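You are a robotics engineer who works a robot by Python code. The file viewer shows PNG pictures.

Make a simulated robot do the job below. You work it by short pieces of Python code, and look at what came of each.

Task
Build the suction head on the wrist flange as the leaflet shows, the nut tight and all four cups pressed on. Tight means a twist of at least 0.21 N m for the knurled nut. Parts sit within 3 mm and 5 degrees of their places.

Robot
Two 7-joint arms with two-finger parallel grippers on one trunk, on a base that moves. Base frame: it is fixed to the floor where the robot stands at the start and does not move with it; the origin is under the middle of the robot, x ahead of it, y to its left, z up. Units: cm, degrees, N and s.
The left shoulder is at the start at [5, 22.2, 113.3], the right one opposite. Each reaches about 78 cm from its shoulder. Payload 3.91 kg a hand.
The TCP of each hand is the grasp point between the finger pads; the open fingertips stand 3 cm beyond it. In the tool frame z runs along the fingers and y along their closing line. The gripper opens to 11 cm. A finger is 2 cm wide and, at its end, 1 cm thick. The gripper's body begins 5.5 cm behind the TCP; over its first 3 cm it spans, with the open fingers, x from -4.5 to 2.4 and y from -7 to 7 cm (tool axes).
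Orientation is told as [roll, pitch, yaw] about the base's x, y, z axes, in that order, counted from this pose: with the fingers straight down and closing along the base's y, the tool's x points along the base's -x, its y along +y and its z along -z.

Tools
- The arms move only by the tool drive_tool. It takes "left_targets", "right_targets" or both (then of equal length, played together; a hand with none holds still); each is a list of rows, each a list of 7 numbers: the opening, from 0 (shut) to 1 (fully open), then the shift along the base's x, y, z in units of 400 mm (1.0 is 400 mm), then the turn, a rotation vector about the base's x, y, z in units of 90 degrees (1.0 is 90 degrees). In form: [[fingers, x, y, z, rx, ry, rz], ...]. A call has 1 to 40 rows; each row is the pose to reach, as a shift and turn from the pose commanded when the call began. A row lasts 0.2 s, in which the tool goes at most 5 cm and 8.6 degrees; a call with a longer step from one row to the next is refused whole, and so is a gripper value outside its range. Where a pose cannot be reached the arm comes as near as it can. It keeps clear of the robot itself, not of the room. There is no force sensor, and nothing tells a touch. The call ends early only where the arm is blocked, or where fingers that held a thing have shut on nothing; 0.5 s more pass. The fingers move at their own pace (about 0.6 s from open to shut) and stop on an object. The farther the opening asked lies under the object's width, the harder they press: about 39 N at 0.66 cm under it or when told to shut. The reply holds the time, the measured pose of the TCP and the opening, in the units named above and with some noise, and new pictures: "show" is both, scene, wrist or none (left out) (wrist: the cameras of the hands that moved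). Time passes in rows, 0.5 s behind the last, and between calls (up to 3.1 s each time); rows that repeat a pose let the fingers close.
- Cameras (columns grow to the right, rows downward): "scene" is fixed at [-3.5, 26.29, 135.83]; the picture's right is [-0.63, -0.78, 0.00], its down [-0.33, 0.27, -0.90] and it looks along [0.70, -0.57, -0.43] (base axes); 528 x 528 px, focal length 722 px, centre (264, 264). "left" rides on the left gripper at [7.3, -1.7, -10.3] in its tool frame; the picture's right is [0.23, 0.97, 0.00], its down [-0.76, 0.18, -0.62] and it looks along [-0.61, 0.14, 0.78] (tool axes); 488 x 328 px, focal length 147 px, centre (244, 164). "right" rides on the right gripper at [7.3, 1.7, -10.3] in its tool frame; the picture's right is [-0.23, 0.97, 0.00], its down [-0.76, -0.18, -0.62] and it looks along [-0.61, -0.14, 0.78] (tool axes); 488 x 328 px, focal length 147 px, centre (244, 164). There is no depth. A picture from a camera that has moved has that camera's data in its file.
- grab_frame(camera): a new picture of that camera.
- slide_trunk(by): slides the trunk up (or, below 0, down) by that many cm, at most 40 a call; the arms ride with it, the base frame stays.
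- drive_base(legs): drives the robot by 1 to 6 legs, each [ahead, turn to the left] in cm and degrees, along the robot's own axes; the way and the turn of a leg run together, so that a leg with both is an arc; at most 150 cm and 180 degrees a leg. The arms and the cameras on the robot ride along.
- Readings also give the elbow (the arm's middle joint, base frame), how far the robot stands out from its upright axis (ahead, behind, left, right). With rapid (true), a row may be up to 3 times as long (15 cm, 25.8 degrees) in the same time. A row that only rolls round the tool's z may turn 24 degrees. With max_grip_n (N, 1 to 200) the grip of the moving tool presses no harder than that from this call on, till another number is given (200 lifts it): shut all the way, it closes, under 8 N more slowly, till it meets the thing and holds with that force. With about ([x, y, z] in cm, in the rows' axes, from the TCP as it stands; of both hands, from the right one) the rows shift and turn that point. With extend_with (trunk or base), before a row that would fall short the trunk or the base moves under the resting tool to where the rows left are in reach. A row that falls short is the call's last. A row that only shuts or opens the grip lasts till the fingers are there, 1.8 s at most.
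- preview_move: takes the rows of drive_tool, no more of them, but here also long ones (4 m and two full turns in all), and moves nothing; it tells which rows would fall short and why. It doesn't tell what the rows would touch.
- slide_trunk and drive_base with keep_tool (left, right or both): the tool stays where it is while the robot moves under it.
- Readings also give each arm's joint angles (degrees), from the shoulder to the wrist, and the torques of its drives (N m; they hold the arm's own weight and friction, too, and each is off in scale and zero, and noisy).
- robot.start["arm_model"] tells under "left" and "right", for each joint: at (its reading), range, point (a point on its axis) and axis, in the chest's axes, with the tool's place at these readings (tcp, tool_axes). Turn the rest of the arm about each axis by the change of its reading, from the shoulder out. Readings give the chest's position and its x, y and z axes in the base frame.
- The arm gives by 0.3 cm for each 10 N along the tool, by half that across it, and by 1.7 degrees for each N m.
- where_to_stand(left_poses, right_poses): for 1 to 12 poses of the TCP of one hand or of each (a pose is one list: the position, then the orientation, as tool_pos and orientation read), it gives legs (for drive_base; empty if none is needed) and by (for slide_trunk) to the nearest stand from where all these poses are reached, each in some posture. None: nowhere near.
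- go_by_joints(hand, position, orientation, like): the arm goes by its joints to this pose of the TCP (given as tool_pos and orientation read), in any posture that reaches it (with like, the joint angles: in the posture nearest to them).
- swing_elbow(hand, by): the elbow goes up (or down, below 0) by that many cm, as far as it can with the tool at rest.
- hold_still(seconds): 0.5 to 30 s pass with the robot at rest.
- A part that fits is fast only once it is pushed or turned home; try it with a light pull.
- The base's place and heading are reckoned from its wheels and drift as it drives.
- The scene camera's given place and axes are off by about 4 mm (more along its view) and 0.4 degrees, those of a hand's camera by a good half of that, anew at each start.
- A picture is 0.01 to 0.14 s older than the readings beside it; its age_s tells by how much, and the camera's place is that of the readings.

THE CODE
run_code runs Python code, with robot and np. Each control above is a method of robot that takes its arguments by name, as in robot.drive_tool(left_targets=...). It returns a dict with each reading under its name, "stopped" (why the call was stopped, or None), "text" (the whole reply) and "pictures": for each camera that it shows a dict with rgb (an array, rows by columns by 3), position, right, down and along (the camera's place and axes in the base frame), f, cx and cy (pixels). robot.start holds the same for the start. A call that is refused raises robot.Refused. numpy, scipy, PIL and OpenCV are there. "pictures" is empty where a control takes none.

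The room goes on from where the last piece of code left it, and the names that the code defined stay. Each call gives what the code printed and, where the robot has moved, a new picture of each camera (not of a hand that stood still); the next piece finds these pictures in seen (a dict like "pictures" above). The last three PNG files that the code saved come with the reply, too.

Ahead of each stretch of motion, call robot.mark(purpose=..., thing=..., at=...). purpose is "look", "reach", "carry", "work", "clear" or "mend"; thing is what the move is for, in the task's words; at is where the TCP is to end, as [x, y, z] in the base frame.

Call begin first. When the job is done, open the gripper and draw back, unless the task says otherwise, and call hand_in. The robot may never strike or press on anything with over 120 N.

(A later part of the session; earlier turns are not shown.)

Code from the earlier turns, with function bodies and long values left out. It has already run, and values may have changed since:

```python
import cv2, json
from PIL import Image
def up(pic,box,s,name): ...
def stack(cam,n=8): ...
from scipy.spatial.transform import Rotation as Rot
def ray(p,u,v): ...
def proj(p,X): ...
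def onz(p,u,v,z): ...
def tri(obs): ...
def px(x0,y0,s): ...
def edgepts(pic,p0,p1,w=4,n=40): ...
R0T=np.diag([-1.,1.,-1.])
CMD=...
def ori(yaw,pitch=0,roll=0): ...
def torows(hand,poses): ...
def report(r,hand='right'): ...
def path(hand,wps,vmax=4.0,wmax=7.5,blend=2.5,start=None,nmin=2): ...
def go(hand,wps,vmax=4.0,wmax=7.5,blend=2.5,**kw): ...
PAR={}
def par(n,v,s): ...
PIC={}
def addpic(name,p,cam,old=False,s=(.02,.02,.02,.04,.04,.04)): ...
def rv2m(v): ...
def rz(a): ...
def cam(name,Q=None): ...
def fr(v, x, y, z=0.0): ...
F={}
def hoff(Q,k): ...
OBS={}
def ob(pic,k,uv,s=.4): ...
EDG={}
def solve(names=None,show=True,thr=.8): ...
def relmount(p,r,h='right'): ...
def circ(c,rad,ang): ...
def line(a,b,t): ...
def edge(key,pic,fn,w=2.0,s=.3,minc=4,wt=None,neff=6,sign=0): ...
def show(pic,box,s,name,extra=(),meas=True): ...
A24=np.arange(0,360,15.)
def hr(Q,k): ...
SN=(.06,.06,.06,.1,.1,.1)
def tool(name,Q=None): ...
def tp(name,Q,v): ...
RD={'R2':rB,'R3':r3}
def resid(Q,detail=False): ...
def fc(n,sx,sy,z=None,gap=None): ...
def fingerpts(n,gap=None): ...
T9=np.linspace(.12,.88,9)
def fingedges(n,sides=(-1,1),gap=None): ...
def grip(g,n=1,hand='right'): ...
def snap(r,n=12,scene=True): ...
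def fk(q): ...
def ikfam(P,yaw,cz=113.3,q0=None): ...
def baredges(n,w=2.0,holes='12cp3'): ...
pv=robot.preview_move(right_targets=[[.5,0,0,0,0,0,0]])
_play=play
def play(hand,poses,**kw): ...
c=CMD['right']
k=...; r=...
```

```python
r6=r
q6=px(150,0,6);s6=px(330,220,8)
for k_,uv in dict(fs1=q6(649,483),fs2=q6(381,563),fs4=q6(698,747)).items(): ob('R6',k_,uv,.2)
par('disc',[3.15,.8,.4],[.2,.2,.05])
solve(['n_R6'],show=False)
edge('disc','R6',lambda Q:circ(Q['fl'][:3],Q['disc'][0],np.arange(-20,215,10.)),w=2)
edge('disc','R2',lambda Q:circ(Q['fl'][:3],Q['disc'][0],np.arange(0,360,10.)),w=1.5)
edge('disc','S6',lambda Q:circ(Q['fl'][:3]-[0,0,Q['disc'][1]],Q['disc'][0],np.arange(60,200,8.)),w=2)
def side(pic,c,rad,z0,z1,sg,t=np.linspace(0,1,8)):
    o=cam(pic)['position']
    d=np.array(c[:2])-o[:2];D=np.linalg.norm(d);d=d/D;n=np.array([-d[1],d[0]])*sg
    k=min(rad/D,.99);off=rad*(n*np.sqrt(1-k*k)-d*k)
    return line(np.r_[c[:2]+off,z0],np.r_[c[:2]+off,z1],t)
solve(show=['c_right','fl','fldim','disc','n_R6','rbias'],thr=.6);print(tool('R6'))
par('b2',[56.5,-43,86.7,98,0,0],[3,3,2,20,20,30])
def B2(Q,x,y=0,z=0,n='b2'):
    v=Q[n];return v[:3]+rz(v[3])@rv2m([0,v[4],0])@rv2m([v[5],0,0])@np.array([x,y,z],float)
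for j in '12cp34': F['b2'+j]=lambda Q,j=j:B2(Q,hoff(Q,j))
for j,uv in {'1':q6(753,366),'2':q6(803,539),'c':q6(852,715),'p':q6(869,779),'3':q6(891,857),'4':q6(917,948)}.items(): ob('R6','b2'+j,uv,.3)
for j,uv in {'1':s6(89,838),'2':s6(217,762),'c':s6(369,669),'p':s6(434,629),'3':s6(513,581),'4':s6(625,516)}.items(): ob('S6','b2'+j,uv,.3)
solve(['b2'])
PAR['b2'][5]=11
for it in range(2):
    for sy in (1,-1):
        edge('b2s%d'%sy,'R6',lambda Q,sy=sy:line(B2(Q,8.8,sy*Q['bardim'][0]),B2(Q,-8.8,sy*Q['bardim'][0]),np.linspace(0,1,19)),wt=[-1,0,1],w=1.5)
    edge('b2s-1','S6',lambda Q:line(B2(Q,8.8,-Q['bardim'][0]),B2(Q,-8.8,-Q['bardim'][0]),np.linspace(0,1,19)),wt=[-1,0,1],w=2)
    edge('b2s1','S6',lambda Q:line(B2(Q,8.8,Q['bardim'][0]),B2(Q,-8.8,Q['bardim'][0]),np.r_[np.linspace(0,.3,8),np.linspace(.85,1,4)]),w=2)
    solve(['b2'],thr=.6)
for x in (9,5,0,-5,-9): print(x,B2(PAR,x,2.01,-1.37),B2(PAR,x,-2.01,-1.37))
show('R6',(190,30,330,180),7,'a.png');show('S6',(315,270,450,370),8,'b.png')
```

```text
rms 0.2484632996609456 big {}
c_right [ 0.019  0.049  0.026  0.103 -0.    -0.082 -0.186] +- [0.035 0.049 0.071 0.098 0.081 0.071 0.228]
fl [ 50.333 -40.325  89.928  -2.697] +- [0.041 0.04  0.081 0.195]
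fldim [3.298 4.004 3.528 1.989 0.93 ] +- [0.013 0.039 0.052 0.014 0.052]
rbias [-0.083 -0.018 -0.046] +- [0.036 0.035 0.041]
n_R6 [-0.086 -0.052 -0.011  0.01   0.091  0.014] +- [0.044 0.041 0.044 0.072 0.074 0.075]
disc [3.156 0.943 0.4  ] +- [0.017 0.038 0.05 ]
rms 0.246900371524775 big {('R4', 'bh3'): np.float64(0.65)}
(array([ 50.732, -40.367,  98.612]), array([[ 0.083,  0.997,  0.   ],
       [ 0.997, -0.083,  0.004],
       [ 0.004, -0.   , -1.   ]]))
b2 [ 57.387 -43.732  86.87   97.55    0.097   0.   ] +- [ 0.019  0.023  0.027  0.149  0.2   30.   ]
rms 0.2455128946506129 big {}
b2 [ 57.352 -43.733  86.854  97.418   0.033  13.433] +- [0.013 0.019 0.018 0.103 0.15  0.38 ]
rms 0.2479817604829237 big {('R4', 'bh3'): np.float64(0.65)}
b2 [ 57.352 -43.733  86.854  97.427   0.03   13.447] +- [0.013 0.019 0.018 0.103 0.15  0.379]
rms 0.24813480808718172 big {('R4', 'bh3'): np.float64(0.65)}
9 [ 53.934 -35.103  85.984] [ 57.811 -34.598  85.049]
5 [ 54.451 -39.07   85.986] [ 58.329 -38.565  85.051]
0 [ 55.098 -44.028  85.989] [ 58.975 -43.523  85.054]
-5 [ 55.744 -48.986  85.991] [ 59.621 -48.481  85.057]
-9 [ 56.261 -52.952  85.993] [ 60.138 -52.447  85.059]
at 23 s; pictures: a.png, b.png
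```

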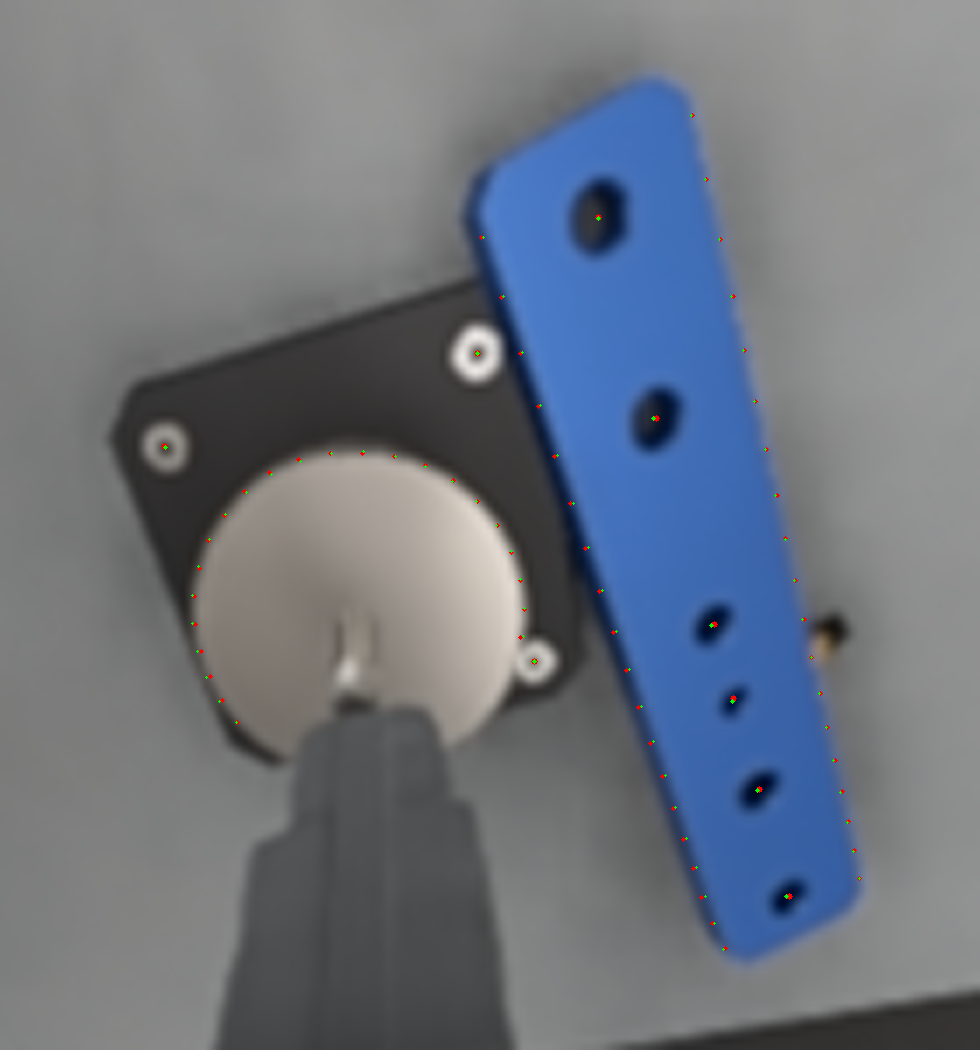

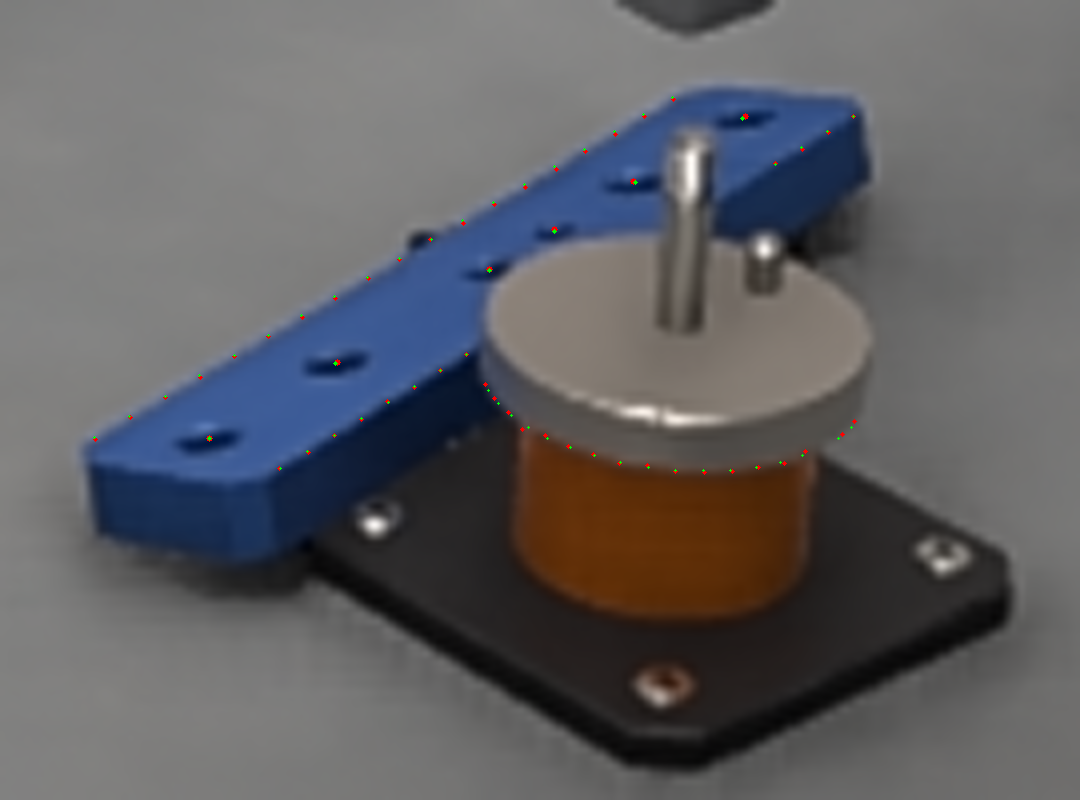

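```python
def T2D(Rt): return Rot.from_matrix(Rt@R0T.T)
p6,Rt6=tool('R6')
CMD['right']={'p':p6.copy(),'R':T2D(Rt6),'g':0.0}
CMD['left']={'p':np.array([30.65,18.5,108.75]),'R':ori(31.2),'g':1.0}
def leftpose(C,az,back,roll):
    d=rz(az)@[1,0,0.];z=-d;x=np.array([0,0,1.]);y=np.cross(z,x)
    Rt=np.stack([x,y,z],1)@rz(roll)
    return np.array(C)+d*back,T2D(Rt)
C=[55,-43,98]
for az in (97.4,115,135,150):
  for r0 in (90,-90):
    p1,R1=leftpose(C,az,16,r0);p2,_=leftpose(C,az,7.5,r0)
    ps=path('left',[(p1+[0,0,1],R1,.4),(p2,R1,.4)],wmax=8.3)
    n=len(ps);ps=ps[1::2]+[(p2,leftpose(C,az,7.5,r0-np.sign(r0)*a)[1],0) for a in np.arange(0,181,22.5)]
    ang=np.degrees((R1*CMD['left']['R'].inv()).magnitude())
    print(az,r0,n,round(ang),robot.preview_move(left_targets=torows('left',ps))['text'][:400])
```

```text
97.4 90 18 92 every row is in reach
97.4 -90 24 163 left hand would fall short: row 11, 12, 13 (row 11: joint 5, 7 at its end (1 is at the shoulder); short by 7.1 cm and 7.0 degrees; another posture of the arm reaches the last pose; with extend_with the robot looks for a place from which the rows are in reach)
115 90 18 90 left hand would fall short: row 16, 17, 18 (row 16: the arm would meet the robot's body; short by 0.0 cm and 23.0 degrees; another posture of the arm reaches the last pose; with extend_with the robot looks for a place from which the rows are in reach)
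115 -90 26 176 every row is in reach
135 90 18 91 left hand would fall short: row 4, 5, 6, 7, 13, 14, 15, 16, 17, 18 (row 4: joint 4 at its end (1 is at the shoulder); short by 3.9 cm and 7.0 degrees; another posture of the arm reaches the last pose; with extend_with the robot looks for a place from which the rows are in reach)
135 -90 25 170 left hand would fall short: row 3, 4, 5, 6, 7, 8, 9, 10, 11, 12 (row 3: joint 4 at its end (1 is at the shoulder); short by 0.8 cm and 3.0 degrees; another posture of the arm reaches the last pose; with extend_with the robot looks for a place from which the rows are in reach)
150 90 19 94 left hand would fall short: row 3, 4, 5, 6, 7, 8, 9, 12, 13, 14, 15, 16, 17, 18 (row 3: joint 4 at its end (1 is at the shoulder); short by 0.6 cm and 1.0 degrees; another posture of the arm reaches the last pose; with extend_with the robot looks for a place from which the rows are in reach)
150 -90 24 160 left hand would fall short: row 4, 5, 6, 7, 8, 9, 10, 11, 12, 13, 14, 15, 16, 17, 18, 19, 20 (row 4: joint 4 at its end (1 is at the shoulder); short by 5.6 cm and 16.0 degrees; another posture of the arm reaches the last pose; with extend_with the robot looks for a place from which the rows are in reach)
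at 23 s; pictures: scene
```

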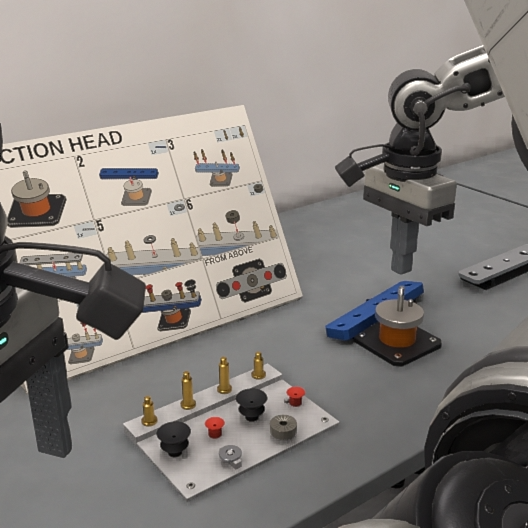

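```python
v=PAR['b2'];Rb=rz(v[3])@rv2m([0,v[4],0])@rv2m([v[5],0,0])
Rg=T2D(Rb@np.diag([1.,-1,-1]))
G=B2(PAR,.1,0,2.0)
robot.mark(purpose='mend',thing='blue bar (fell, upside down)',at=[float(x) for x in G])
r=go('right',[(B2(PAR,.1,0,10.3)+[-1,0,.5],Rg,.43),(B2(PAR,.1,0,4.2),Rg,.43)],vmax=3.5,blend=3,max_grip_n=200)
k=snap(r);n='R%d'%k
def b2edges(n,name='b2',holes='12cp',x1=-4,w=2):
    for j in holes: edge(name+j,n,lambda Q,j=j:np.array([B2(Q,hoff(Q,j),0,0,name)])+hr(Q,j)*np.stack([np.cos(np.radians(A24)),np.sin(np.radians(A24)),0*A24],1)@(rz(Q[name][3])@rv2m([0,Q[name][4],0])@rv2m([Q[name][5],0,0])).T,w=w,s=.25)
    for sy in (1,-1): edge(name+'s%d'%sy,n,lambda Q,sy=sy:line(B2(Q,8.8,sy*Q['bardim'][0],0,name),B2(Q,x1,sy*Q['bardim'][0],0,name),np.linspace(0,1,15)),wt=[-1,0,1],w=w)
b2edges(n,x1=0);solve(['n_'+n]);b2edges(n,x1=0,w=1.2);solve(['n_'+n,'b2'])
print('tool in bar frame',Rb.T@(tool(n)[0]-PAR['b2'][:3]),'tool-cmd',tool(n)[0]-CMD['right']['p'])
show(n,(150,0,350,200),5,'a.png',[fingerpts(n)]);show('S%d'%k,(315,230,450,370),7,'b.png',[fingerpts(n)])
```

```text
t 24.7 stop None pos [58.23, -43.55, 90.89] ori [-13.3, -0.2, -82.8] gap 4.6
   cmd [ 58.307 -43.506  90.939] q [-51.6, 136.7, 25.9, 86.5, -51.3, 73.1, -69.7] tau [11.65, 3.22, 3.62, -1.99, -0.05, 0.04, 0.03] chest [8.11, -17.36, 110.03]
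pic 7 camtool-cmd [-0.06  -0.012 -0.081] read-cmd [-0.077 -0.044 -0.049]
rms 0.2465935662818628 big {}
b2 [ 57.359 -43.749  86.847  97.354   0.095  13.616] +- [0.012 0.018 0.017 0.072 0.116 0.368]
rms 0.24703927515366714 big {}
tool in bar frame [0.178 0.065 4.113] tool-cmd [-0.087  0.051 -0.075]
at 25 s; pictures: scene, right, a.png, b.png
```

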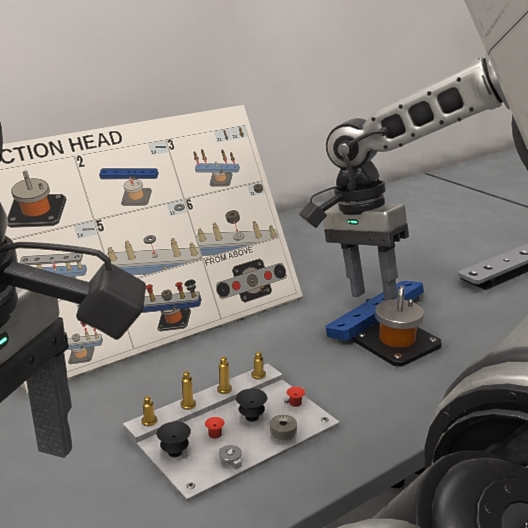

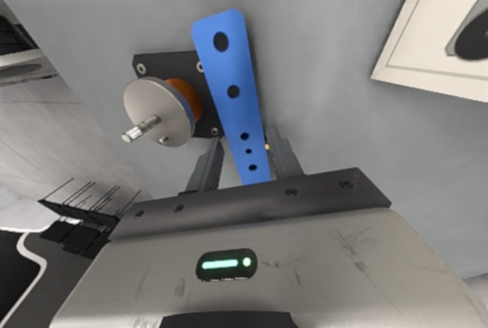

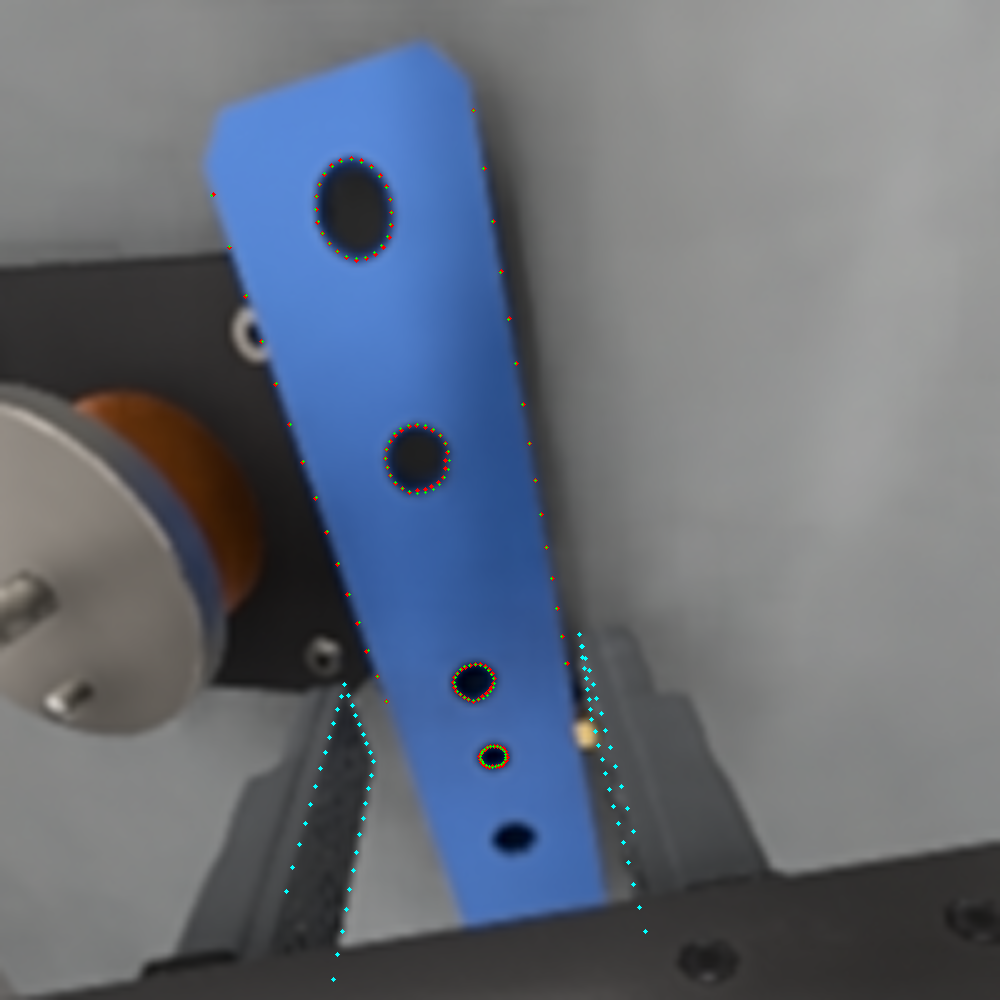

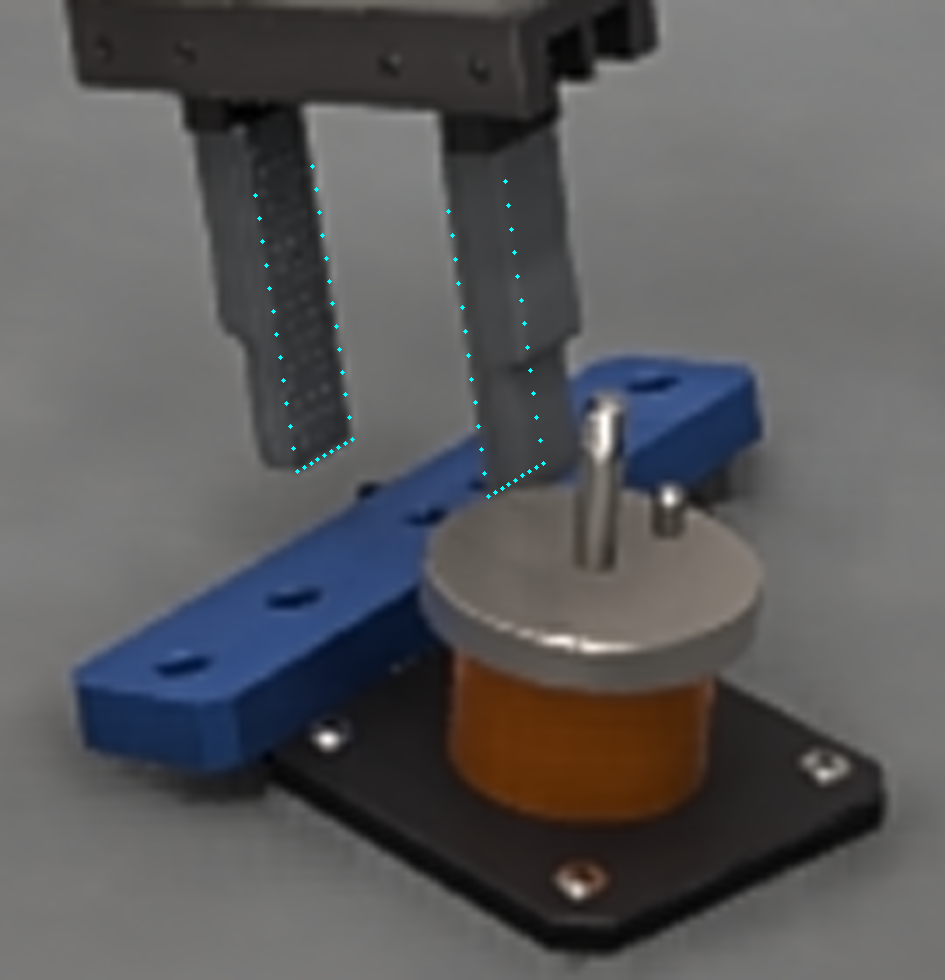

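```python
def scenefing(k,w=1.5,z0=None):
    n='R%d'%k;p,R=tool(n);d=R.T@(cam('S')['position']-p);sx=int(np.sign(d[0]));sy=int(np.sign(d[1]))
    edge('f1','S%d'%k,lambda Q:line(fc(n,-sx,-sy,z0)(Q),fc(n,-sx,-sy,-3)(Q),T9),neff=3,w=w)
    edge('f2','S%d'%k,lambda Q:line(fc(n,sx,sy,z0)(Q),fc(n,sx,sy,-3)(Q),T9),neff=3,w=w)
    if z0 is None: edge('f3','S%d'%k,lambda Q:line(fc(n,1,-sy)(Q),fc(n,-1,-sy)(Q),T9),neff=2,w=w)
scenefing(7)
edge('disc','R7',lambda Q:circ(Q['fl'][:3],Q['disc'][0],np.arange(150,280,8.)),w=2)
CMD['right']['p']=CMD['right']['p']+(tool('R7')[0]-CMD['right']['p'])
G=B2(PAR,.1,0,1.95)
robot.mark(purpose='mend',thing='blue bar (fell, upside down)',at=[float(x) for x in G])
ps=path('right',[(G,Rg,.43)],vmax=1.5);ps+=[(G,Rg,.43),(G,Rg,0.0)]
r=play('right',ps);k8=snap(r,scene=False)
r=go('right',[(B2(PAR,.1,0,4.0),Rg,0)],vmax=1.5);k9=snap(r)
def inhand(n,name,guess,holes='12cp',x1=2,w=3):
    par(name,guess,[1,1,1,10,10,10])
    for ww in (w,1.5,1.2):
        b2edges(n,name,holes,x1,ww);solve([name],show=False,thr=1) if ww==1.2 else quiet(solve,[name])
    v=PAR[name];Rb=rz(v[3])@rv2m([0,v[4],0])@rv2m([v[5],0,0]);p,R=tool(n)
    print(name,v,'in tool',R.T@(v[:3]-p),Rot.from_matrix(R.T@Rb@np.diag([1.,-1,-1])).as_rotvec(degrees=True))
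import io,contextlib
def quiet(f,*a,**k):
    with contextlib.redirect_stdout(io.StringIO()): return f(*a,**k)
for k in (k8,k9):
    n='R%d'%k;inhand(n,'b%d'%k,np.r_[tp(n,PAR,[-.1,0,1.95]),PAR['b2'][3:]])
show('R%d'%k9,(150,0,350,200),5,'a.png');show('S%d'%k9,(315,230,450,370),7,'b.png')
```

```text
t 26.6 stop None pos [57.74, -43.61, 88.81] ori [-13.3, -0.2, -82.6] gap 4.0
   cmd [ 57.801 -43.588  88.742] q [-53.5, 136.3, 25.3, 87.7, -52.4, 70.2, -69.2] tau [11.38, 3.8, 3.6, -2.16, 0.04, 0.15, -0.03] chest [8.12, -17.36, 110.03]
pic 8 camtool-cmd [0.103 0.002 0.159] read-cmd [-0.061 -0.022  0.068]
t 27.7 stop None pos [58.16, -43.66, 90.77] ori [-13.1, -0.1, -82.7] gap 4.0
   cmd [ 58.279 -43.523  90.735] q [-51.5, 136.6, 25.7, 86.4, -51.3, 73.0, -70.0] tau [12.56, 4.35, 4.39, -2.62, 0.14, 0.31, -0.08] chest [8.14, -17.36, 110.03]
pic 9 camtool-cmd [-0.158 -0.083  0.214] read-cmd [-0.119 -0.137  0.035]
rms 0.25677762519765984 big {}
b8 [ 57.447 -43.771  86.858  97.239  -0.067  15.849] in tool [-0.118  0.002  2.098] [2.661 0.281 0.084]
rms 0.2648978242711367 big {}
b9 [ 57.664 -43.788  88.902  97.216  -0.015  17.199] in tool [-0.119  0.004  2.102] [3.999 0.126 0.085]
at 28 s; pictures: scene, right, a.png, b.png
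```

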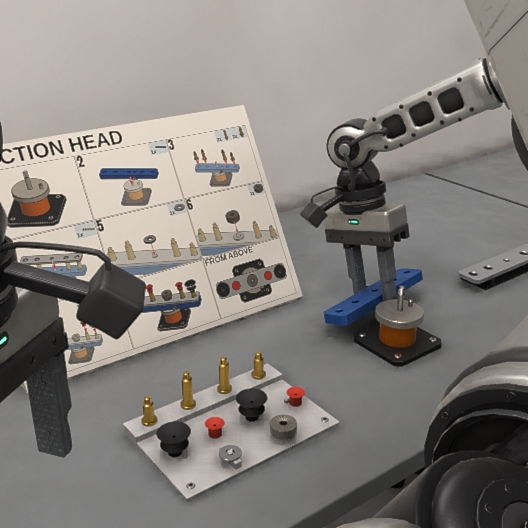

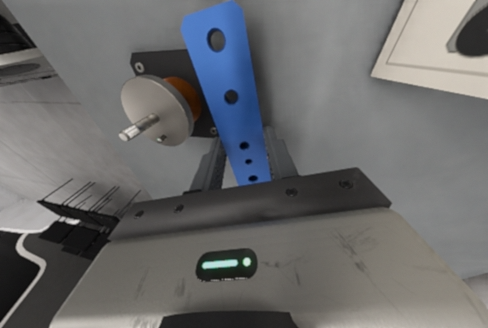

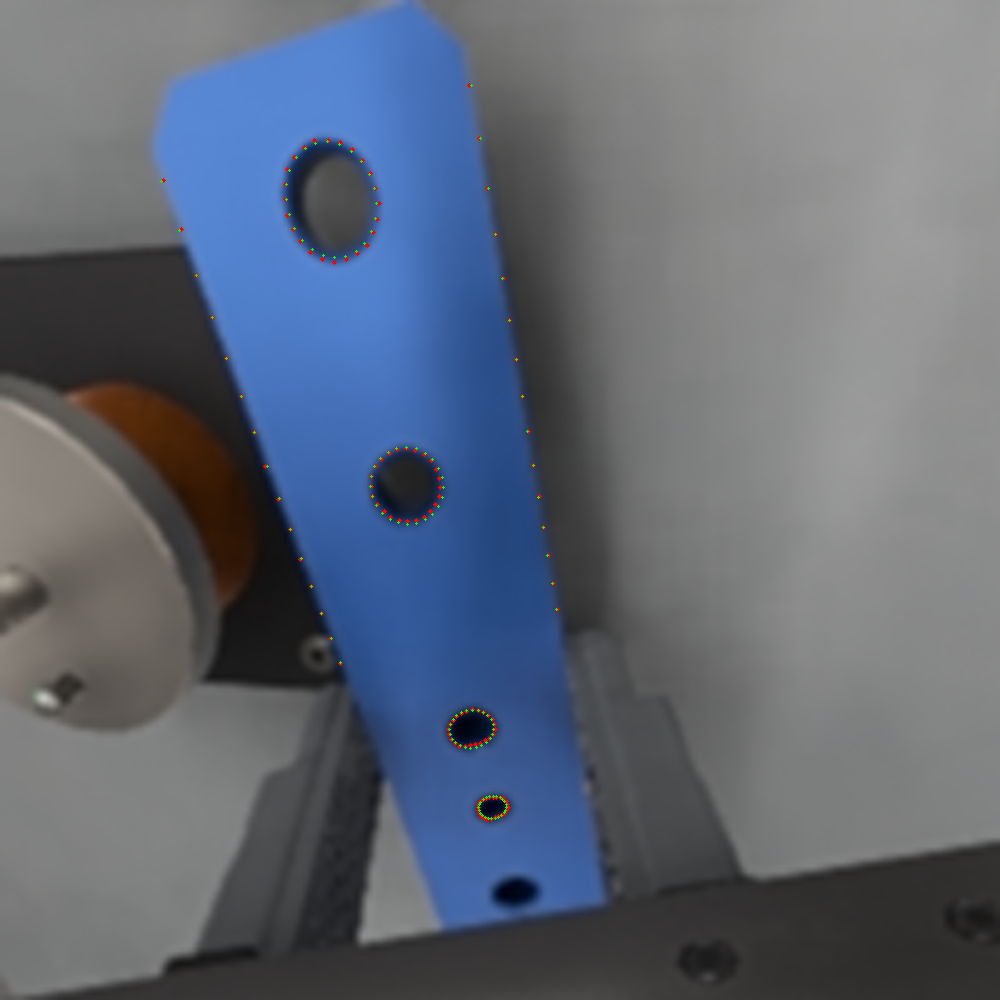

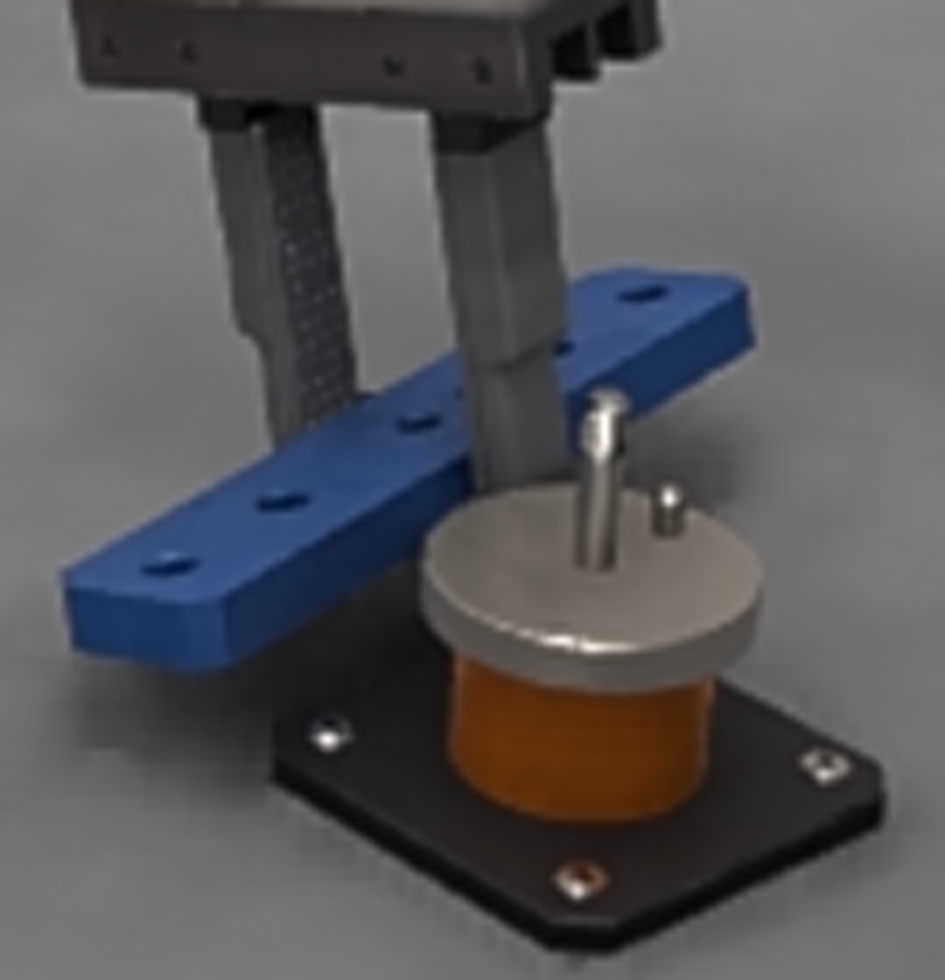

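```python
k10=snap(r)
n='R%d'%k10
inhand(n,'b10',PAR['b9'])
ims=[cv2.resize(np.ascontiguousarray(PIC[m]['p']['rgb'][0:190,170:300]),None,fx=4,fy=4,interpolation=cv2.INTER_CUBIC) for m in ('R8','R9','R10')]
Image.fromarray(np.clip(np.hstack(ims),0,255).astype(np.uint8)).save('a.png')
d=np.hstack([128+3*(ims[1]-ims[0]),128+3*(ims[2]-ims[1])]);Image.fromarray(np.clip(d,0,255).astype(np.uint8)).save('b.png')
for m,b in (('R8','b8'),('R9','b9'),('R10','b10')):
    edge(b+'end',m,lambda Q,b=b:line(B2(Q,Q['bardim'][1],1.2,0,b),B2(Q,Q['bardim'][1],-.9,0,b),np.linspace(0,1,10)),wt=[-1,0,1],w=3)
edge('b2end','R7',lambda Q:line(B2(Q,Q['bardim'][1],1.2),B2(Q,Q['bardim'][1],-1.2),np.linspace(0,1,10)),wt=[-1,0,1],w=3)
def b2scene(s,b,t=np.r_[np.linspace(0,.3,8),np.linspace(.8,1,5)],w=2):
    edge(b+'far',s,lambda Q:line(B2(Q,8.8,-Q['bardim'][0],0,b),B2(Q,-8.8,-Q['bardim'][0],0,b),t),w=w)
    edge(b+'near',s,lambda Q:line(B2(Q,8.8,Q['bardim'][0],0,b),B2(Q,-8.8,Q['bardim'][0],0,b),t),w=w)
    edge(b+'bot',s,lambda Q:line(B2(Q,8.8,Q['bardim'][0],-Q['bardim'][2],b),B2(Q,-8.8,Q['bardim'][0],-Q['bardim'][2],b),t),w=w)
b2scene('S9','b9');b2scene('S10','b10')
solve(['b8','b9','b10','n_R9','n_R10','bardim'])
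```

```text
pic 10 camtool-cmd [-0.158 -0.083  0.214] read-cmd [-0.119 -0.137  0.035]
rms 0.27179197167191843 big {}
b10 [ 57.664 -43.788  88.903  97.21   -0.03   17.335] in tool [-0.119  0.004  2.101] [4.135 0.142 0.087]
b8 [ 57.443 -43.772  86.852  97.331   0.152  15.308] +- [0.01  0.008 0.018 0.132 0.303 1.422]
b9 [ 57.731 -43.805  88.86   97.305   0.067  14.073] +- [0.036 0.044 0.034 0.095 0.119 0.373]
b10 [ 57.73  -43.806  88.859  97.308   0.068  14.087] +- [0.036 0.044 0.034 0.095 0.119 0.374]
bardim [2.019 9.9   1.378 0.576 0.432 0.304] +- [0.003 0.3   0.015 0.002 0.004 0.005]
rms 0.27902474132142213 big {}
at 28 s; pictures: a.png, b.png
```

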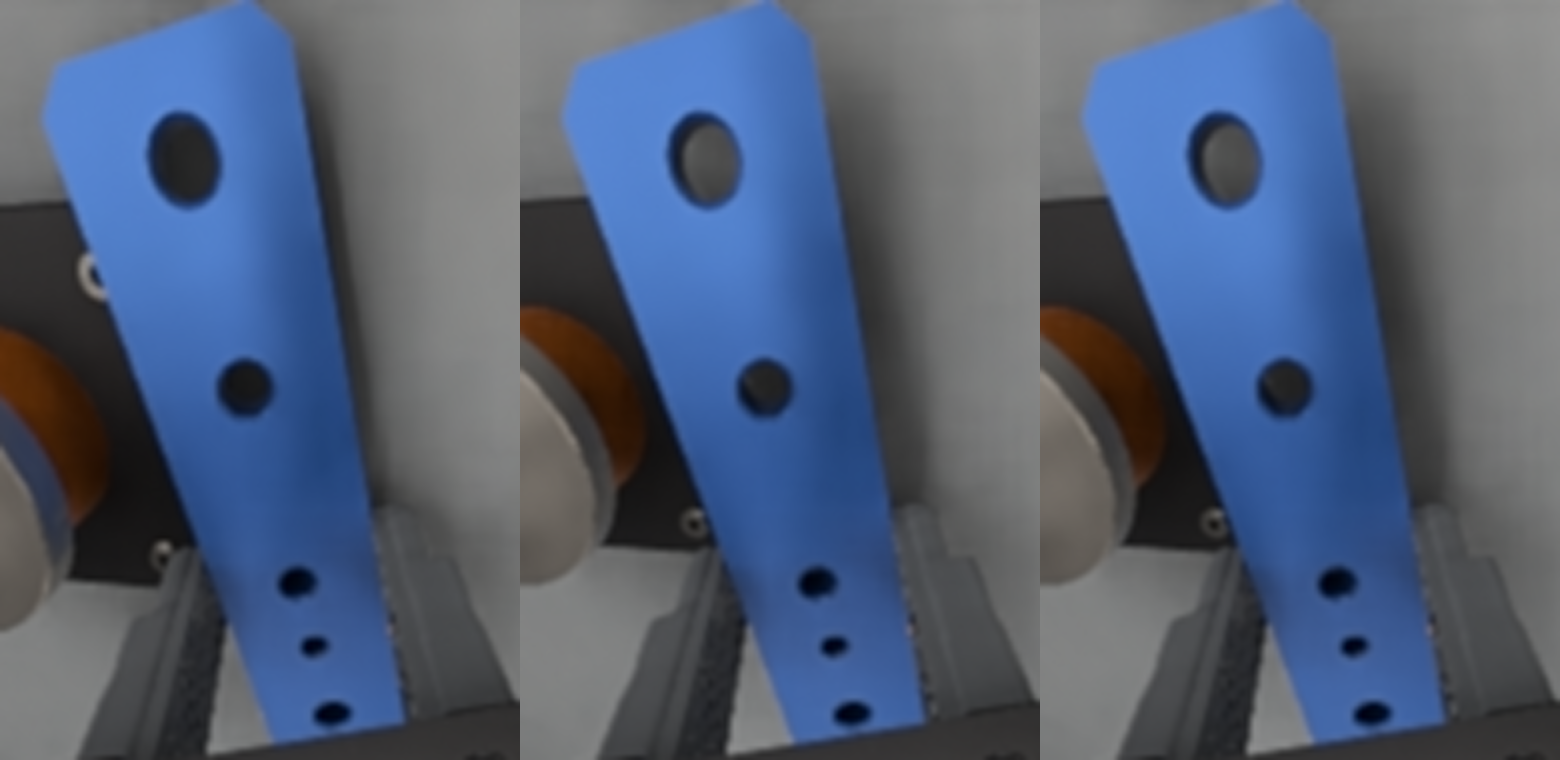

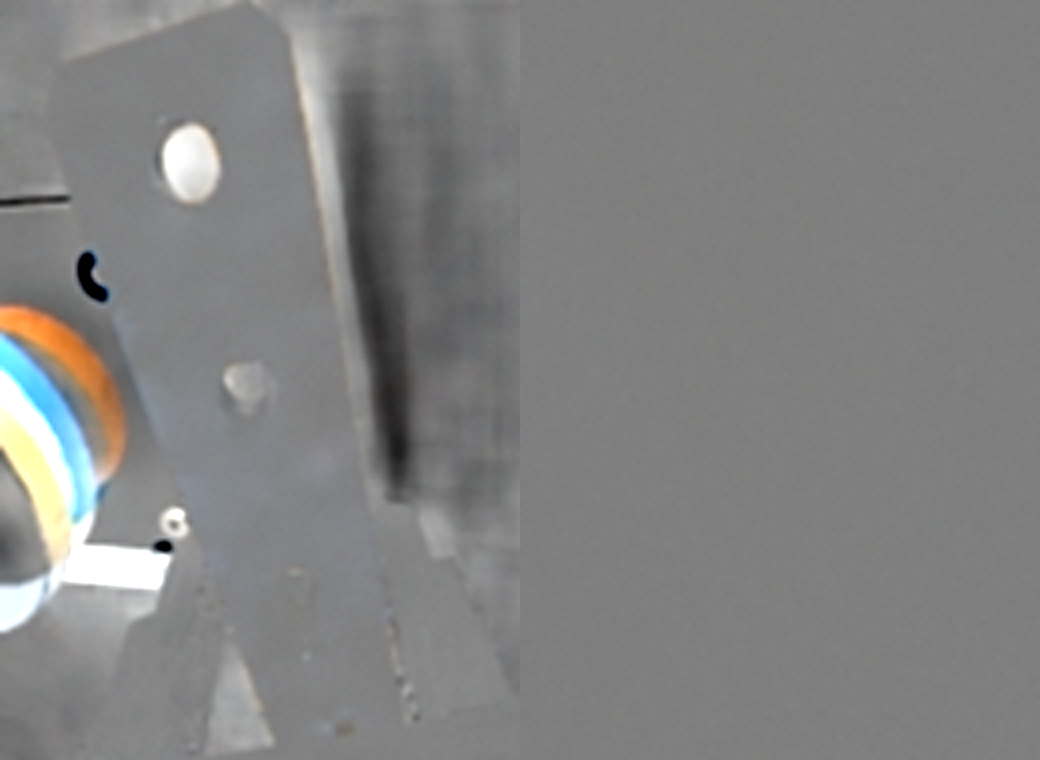

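```python
def droppic(*names):
    for m in names:
        for d in (EDG,OBS):
            for key in [x for x in d if x[0]==m]: d.pop(key)
        RD.pop(m,None);PAR.pop('n_'+m,None)
droppic('R8','R9','R10','S9','S10')
for b in ('b8','b9','b10'): PAR.pop(b)
def resample(ps,n):
    return ps+[ps[-1]]*(n-len(ps))
def play2(pl,pr,**kw):
    n=max(len(pl),len(pr));pl=resample(pl,n);pr=resample(pr,n)
    a,b=torows('left',pl),torows('right',pr)
    pv=robot.preview_move(left_targets=a,right_targets=b)
    if 'every row is in reach' not in pv['text']: raise RuntimeError(pv['text'])
    r=robot.drive_tool(left_targets=a,right_targets=b,**kw)
    for h,ps in (('left',pl),('right',pr)):
        CMD[h]={'p':np.array(ps[-1][0],float),'R':ps[-1][1],'g':ps[-1][2]};report(r,h)
    for l in r['text'].split('\n'):
        if not any(l.startswith(x) for x in('time_s','left_','right_','trunk travel','robot x','stands','chest')): print('   >>',l)
    return r
C=np.array([57.5,-43.5,101.]);AZ=95.
p1,R1=leftpose(C,AZ,15,90);p2,_=leftpose(C,AZ,7.5,90)
pl=path('left',[(leftpose(C,AZ,22,90)[0]+[-1,0,1],Rot.from_rotvec((R1*CMD['left']['R'].inv()).as_rotvec()*.93)*CMD['left']['R'],.35),(p1,R1,.32)],wmax=8.3,vmax=4.6,blend=5)
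pr=path('right',[(C+[.6,0,-4],ori(AZ-180,0,-5),0),(C+[0,0,2.8],ori(AZ-180),0)],vmax=1.5,wmax=3)
test=pl[1::2]+[(p2,leftpose(C,AZ,7.5,90-a)[1],0) for a in np.arange(0,181,22.5)]+[(p1,leftpose(C,AZ,7.5,-90)[1],0)]
t=robot.preview_move(left_targets=torows('left',test))['text'];print(len(pl),len(pr),t)
if 'every row' in t:
    robot.mark(purpose='mend',thing='blue bar (turn it right side up with the left hand)',at=[float(x) for x in p2])
    r=play2(pl,pr);print(r['left_elbow'])
    k=snap(r);addpic('L%d'%k,stack('left',12),'left',s=SN)
    up(PIC['R%d'%k]['p'],(60,0,400,220),4,'a.png');up(PIC['L%d'%k]['p'],(100,0,400,220),4,'b.png')
```

```text
15 12 left hand would fall short: row 16, 17 (row 16: joint 5, 7 at its end (1 is at the shoulder); short by 0.2 cm and 5.0 degrees; another posture of the arm reaches the last pose; with extend_with the robot looks for a place from which the rows are in reach)
at 28 s; pictures: scene
```

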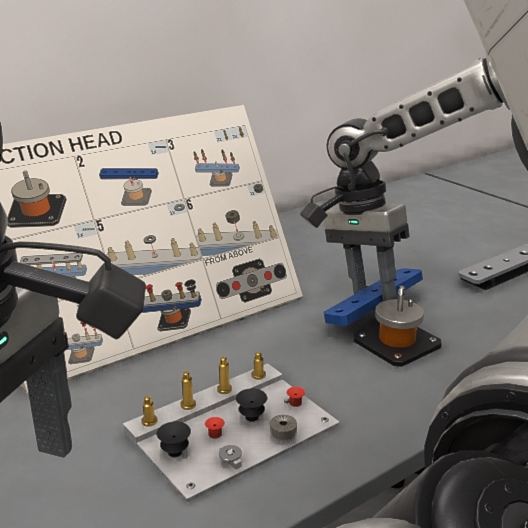

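```python
for C,AZ in (([57.5,-43.5,101.],95.),([57.5,-43.5,102.],90.),([55,-43,101.],97.),([55,-43,101.],92.),([53,-45,101.],95.),([57.5,-48,98.],100.)):
    C=np.array(C)
    p1,R1=leftpose(C,AZ,15,90);p2,_=leftpose(C,AZ,7.5,90)
    pl=path('left',[(leftpose(C,AZ,22,90)[0]+[-1,0,1],Rot.from_rotvec((R1*CMD['left']['R'].inv()).as_rotvec()*.93)*CMD['left']['R'],.35),(p1,R1,.32)],wmax=8.3,vmax=4.6,blend=5)
    for sg in (-1,1):
        test=pl+[(p2,leftpose(C,AZ,7.5,90+sg*a)[1],0) for a in np.arange(0,196,15)]
        print(C,AZ,sg,len(test),robot.preview_move(left_targets=torows('left',test))['text'][:150])
```

```text
[ 57.5 -43.5 101. ] 95.0 -1 29 left hand would fall short: row 28, 29 (row 28: joint 5, 7 at its end (1 is at the shoulder); short by 0.2 cm and 5.0 degrees; another posture of the 
[ 57.5 -43.5 101. ] 95.0 1 29 every row is in reach
[ 57.5 -43.5 102. ] 90.0 -1 29 left hand would fall short: row 28, 29 (row 28: joint 5, 7 at its end (1 is at the shoulder); short by 0.2 cm and 5.0 degrees; another posture of the 
[ 57.5 -43.5 102. ] 90.0 1 29 left hand would fall short: row 29 (row 29: the arm would meet the robot's body; short by 0.0 cm and 3.0 degrees; another posture of the arm reaches t
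[ 55. -43. 101.] 97.0 -1 29 left hand would fall short: row 28, 29 (row 28: joint 5, 7 at its end (1 is at the shoulder); short by 0.2 cm and 6.0 degrees; another posture of the 
[ 55. -43. 101.] 97.0 1 29 every row is in reach
[ 55. -43. 101.] 92.0 -1 29 left hand would fall short: row 28, 29 (row 28: joint 5, 7 at its end (1 is at the shoulder); short by 0.2 cm and 5.0 degrees; another posture of the 
[ 55. -43. 101.] 92.0 1 29 every row is in reach
[ 53. -45. 101.] 95.0 -1 29 left hand would fall short: row 28, 29 (row 28: joint 5, 7 at its end (1 is at the shoulder); short by 0.2 cm and 6.0 degrees; another posture of the 
[ 53. -45. 101.] 95.0 1 29 every row is in reach
[ 57.5 -48.   98. ] 100.0 -1 29 left hand would fall short: row 17, 18, 19, 20, 21, 22, 23, 24, 25, 26, 27, 28, 29 (row 17: the arm would meet the other arm; short by 0.0 cm and 7.0 
[ 57.5 -48.   98. ] 100.0 1 29 left hand would fall short: row 25, 26, 27, 28, 29 (row 25: the arm would meet the robot's body; short by 0.0 cm and 10.0 degrees; another posture of
at 28 s; pictures: scene
```

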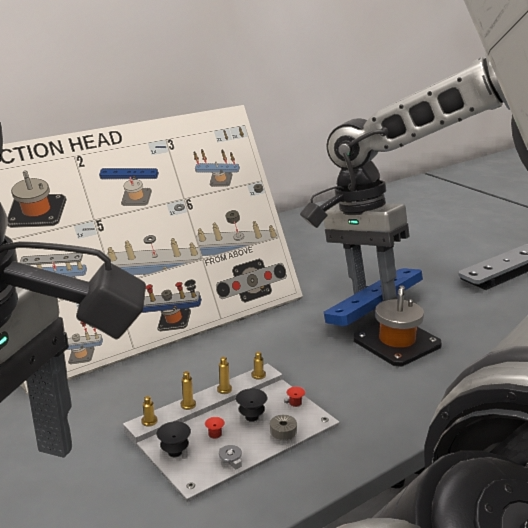

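```python
C=np.array([56.5,-43.5,102.5]);AZ=95.
p1,R1=leftpose(C,AZ,15,90);p2,_=leftpose(C,AZ,7.5,90)
pl=path('left',[(leftpose(C,AZ,22,90)[0]+[-1,0,1],Rot.from_rotvec((R1*CMD['left']['R'].inv()).as_rotvec()*.93)*CMD['left']['R'],.35),(p1,R1,.32)],wmax=8.3,vmax=4.6,blend=5)
pr=path('right',[(C+[2,0,-5],ori(AZ-180,0,-5),0),(C+[0,0,2.8],ori(AZ-180),0)],vmax=1.5,wmax=3)
test=pl+[(p2,leftpose(C,AZ,7.5,90+a)[1],0) for a in np.arange(0,181,15)]+[(p1,leftpose(C,AZ,7.5,270)[1],0)]
t=robot.preview_move(left_targets=torows('left',test),right_targets=torows('right',resample(pr,len(test))))['text'];print(len(pl),len(pr),t)
if 'every row' in t:
    robot.mark(purpose='mend',thing='blue bar (turn it right side up with the left hand)',at=[float(x) for x in p2])
    r=play2(pl,pr);print(r['left_elbow'])
    k=snap(r);addpic('L%d'%k,stack('left',12),'left',s=SN)
    up(PIC['R%d'%k]['p'],(60,0,400,220),4,'a.png');up(PIC['L%d'%k]['p'],(100,0,400,220),4,'b.png')
```

```text
15 13 every row is in reach
t 31.2 stop None pos [55.3, -28.54, 102.46] ori [-90.1, 0.0, 5.1] gap 3.7
   cmd [ 55.193 -28.557 102.5  ] q [62.8, 5.8, -66.1, 78.6, 129.5, -34.7, 22.8] tau [8.92, -3.26, 6.76, 2.68, 0.57, 0.37, 0.27] chest [8.13, -17.36, 109.98]
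t 31.2 stop None pos [56.33, -43.65, 105.27] ori [-0.4, 0.0, -84.9] gap 4.0
   cmd [ 56.5 -43.5 105.3] q [-24.4, 131.9, 24.3, 96.4, -53.0, 80.9, -62.8] tau [10.25, 6.66, 4.91, -3.16, 0.0, -0.09, 0.03] chest [8.13, -17.36, 109.98]
   >> left joints allow a turn about the tool's z of: [200.0, -170.0]
   >> right joints allow a turn about the tool's z of: [240.0, -110.0]
[34.66, 11.79, 97.22]
pic 11 camtool-cmd [-0.098 -0.2    0.158] read-cmd [-0.17 -0.15 -0.03]
at 31 s; pictures: scene, right, left, a.png, b.png
```

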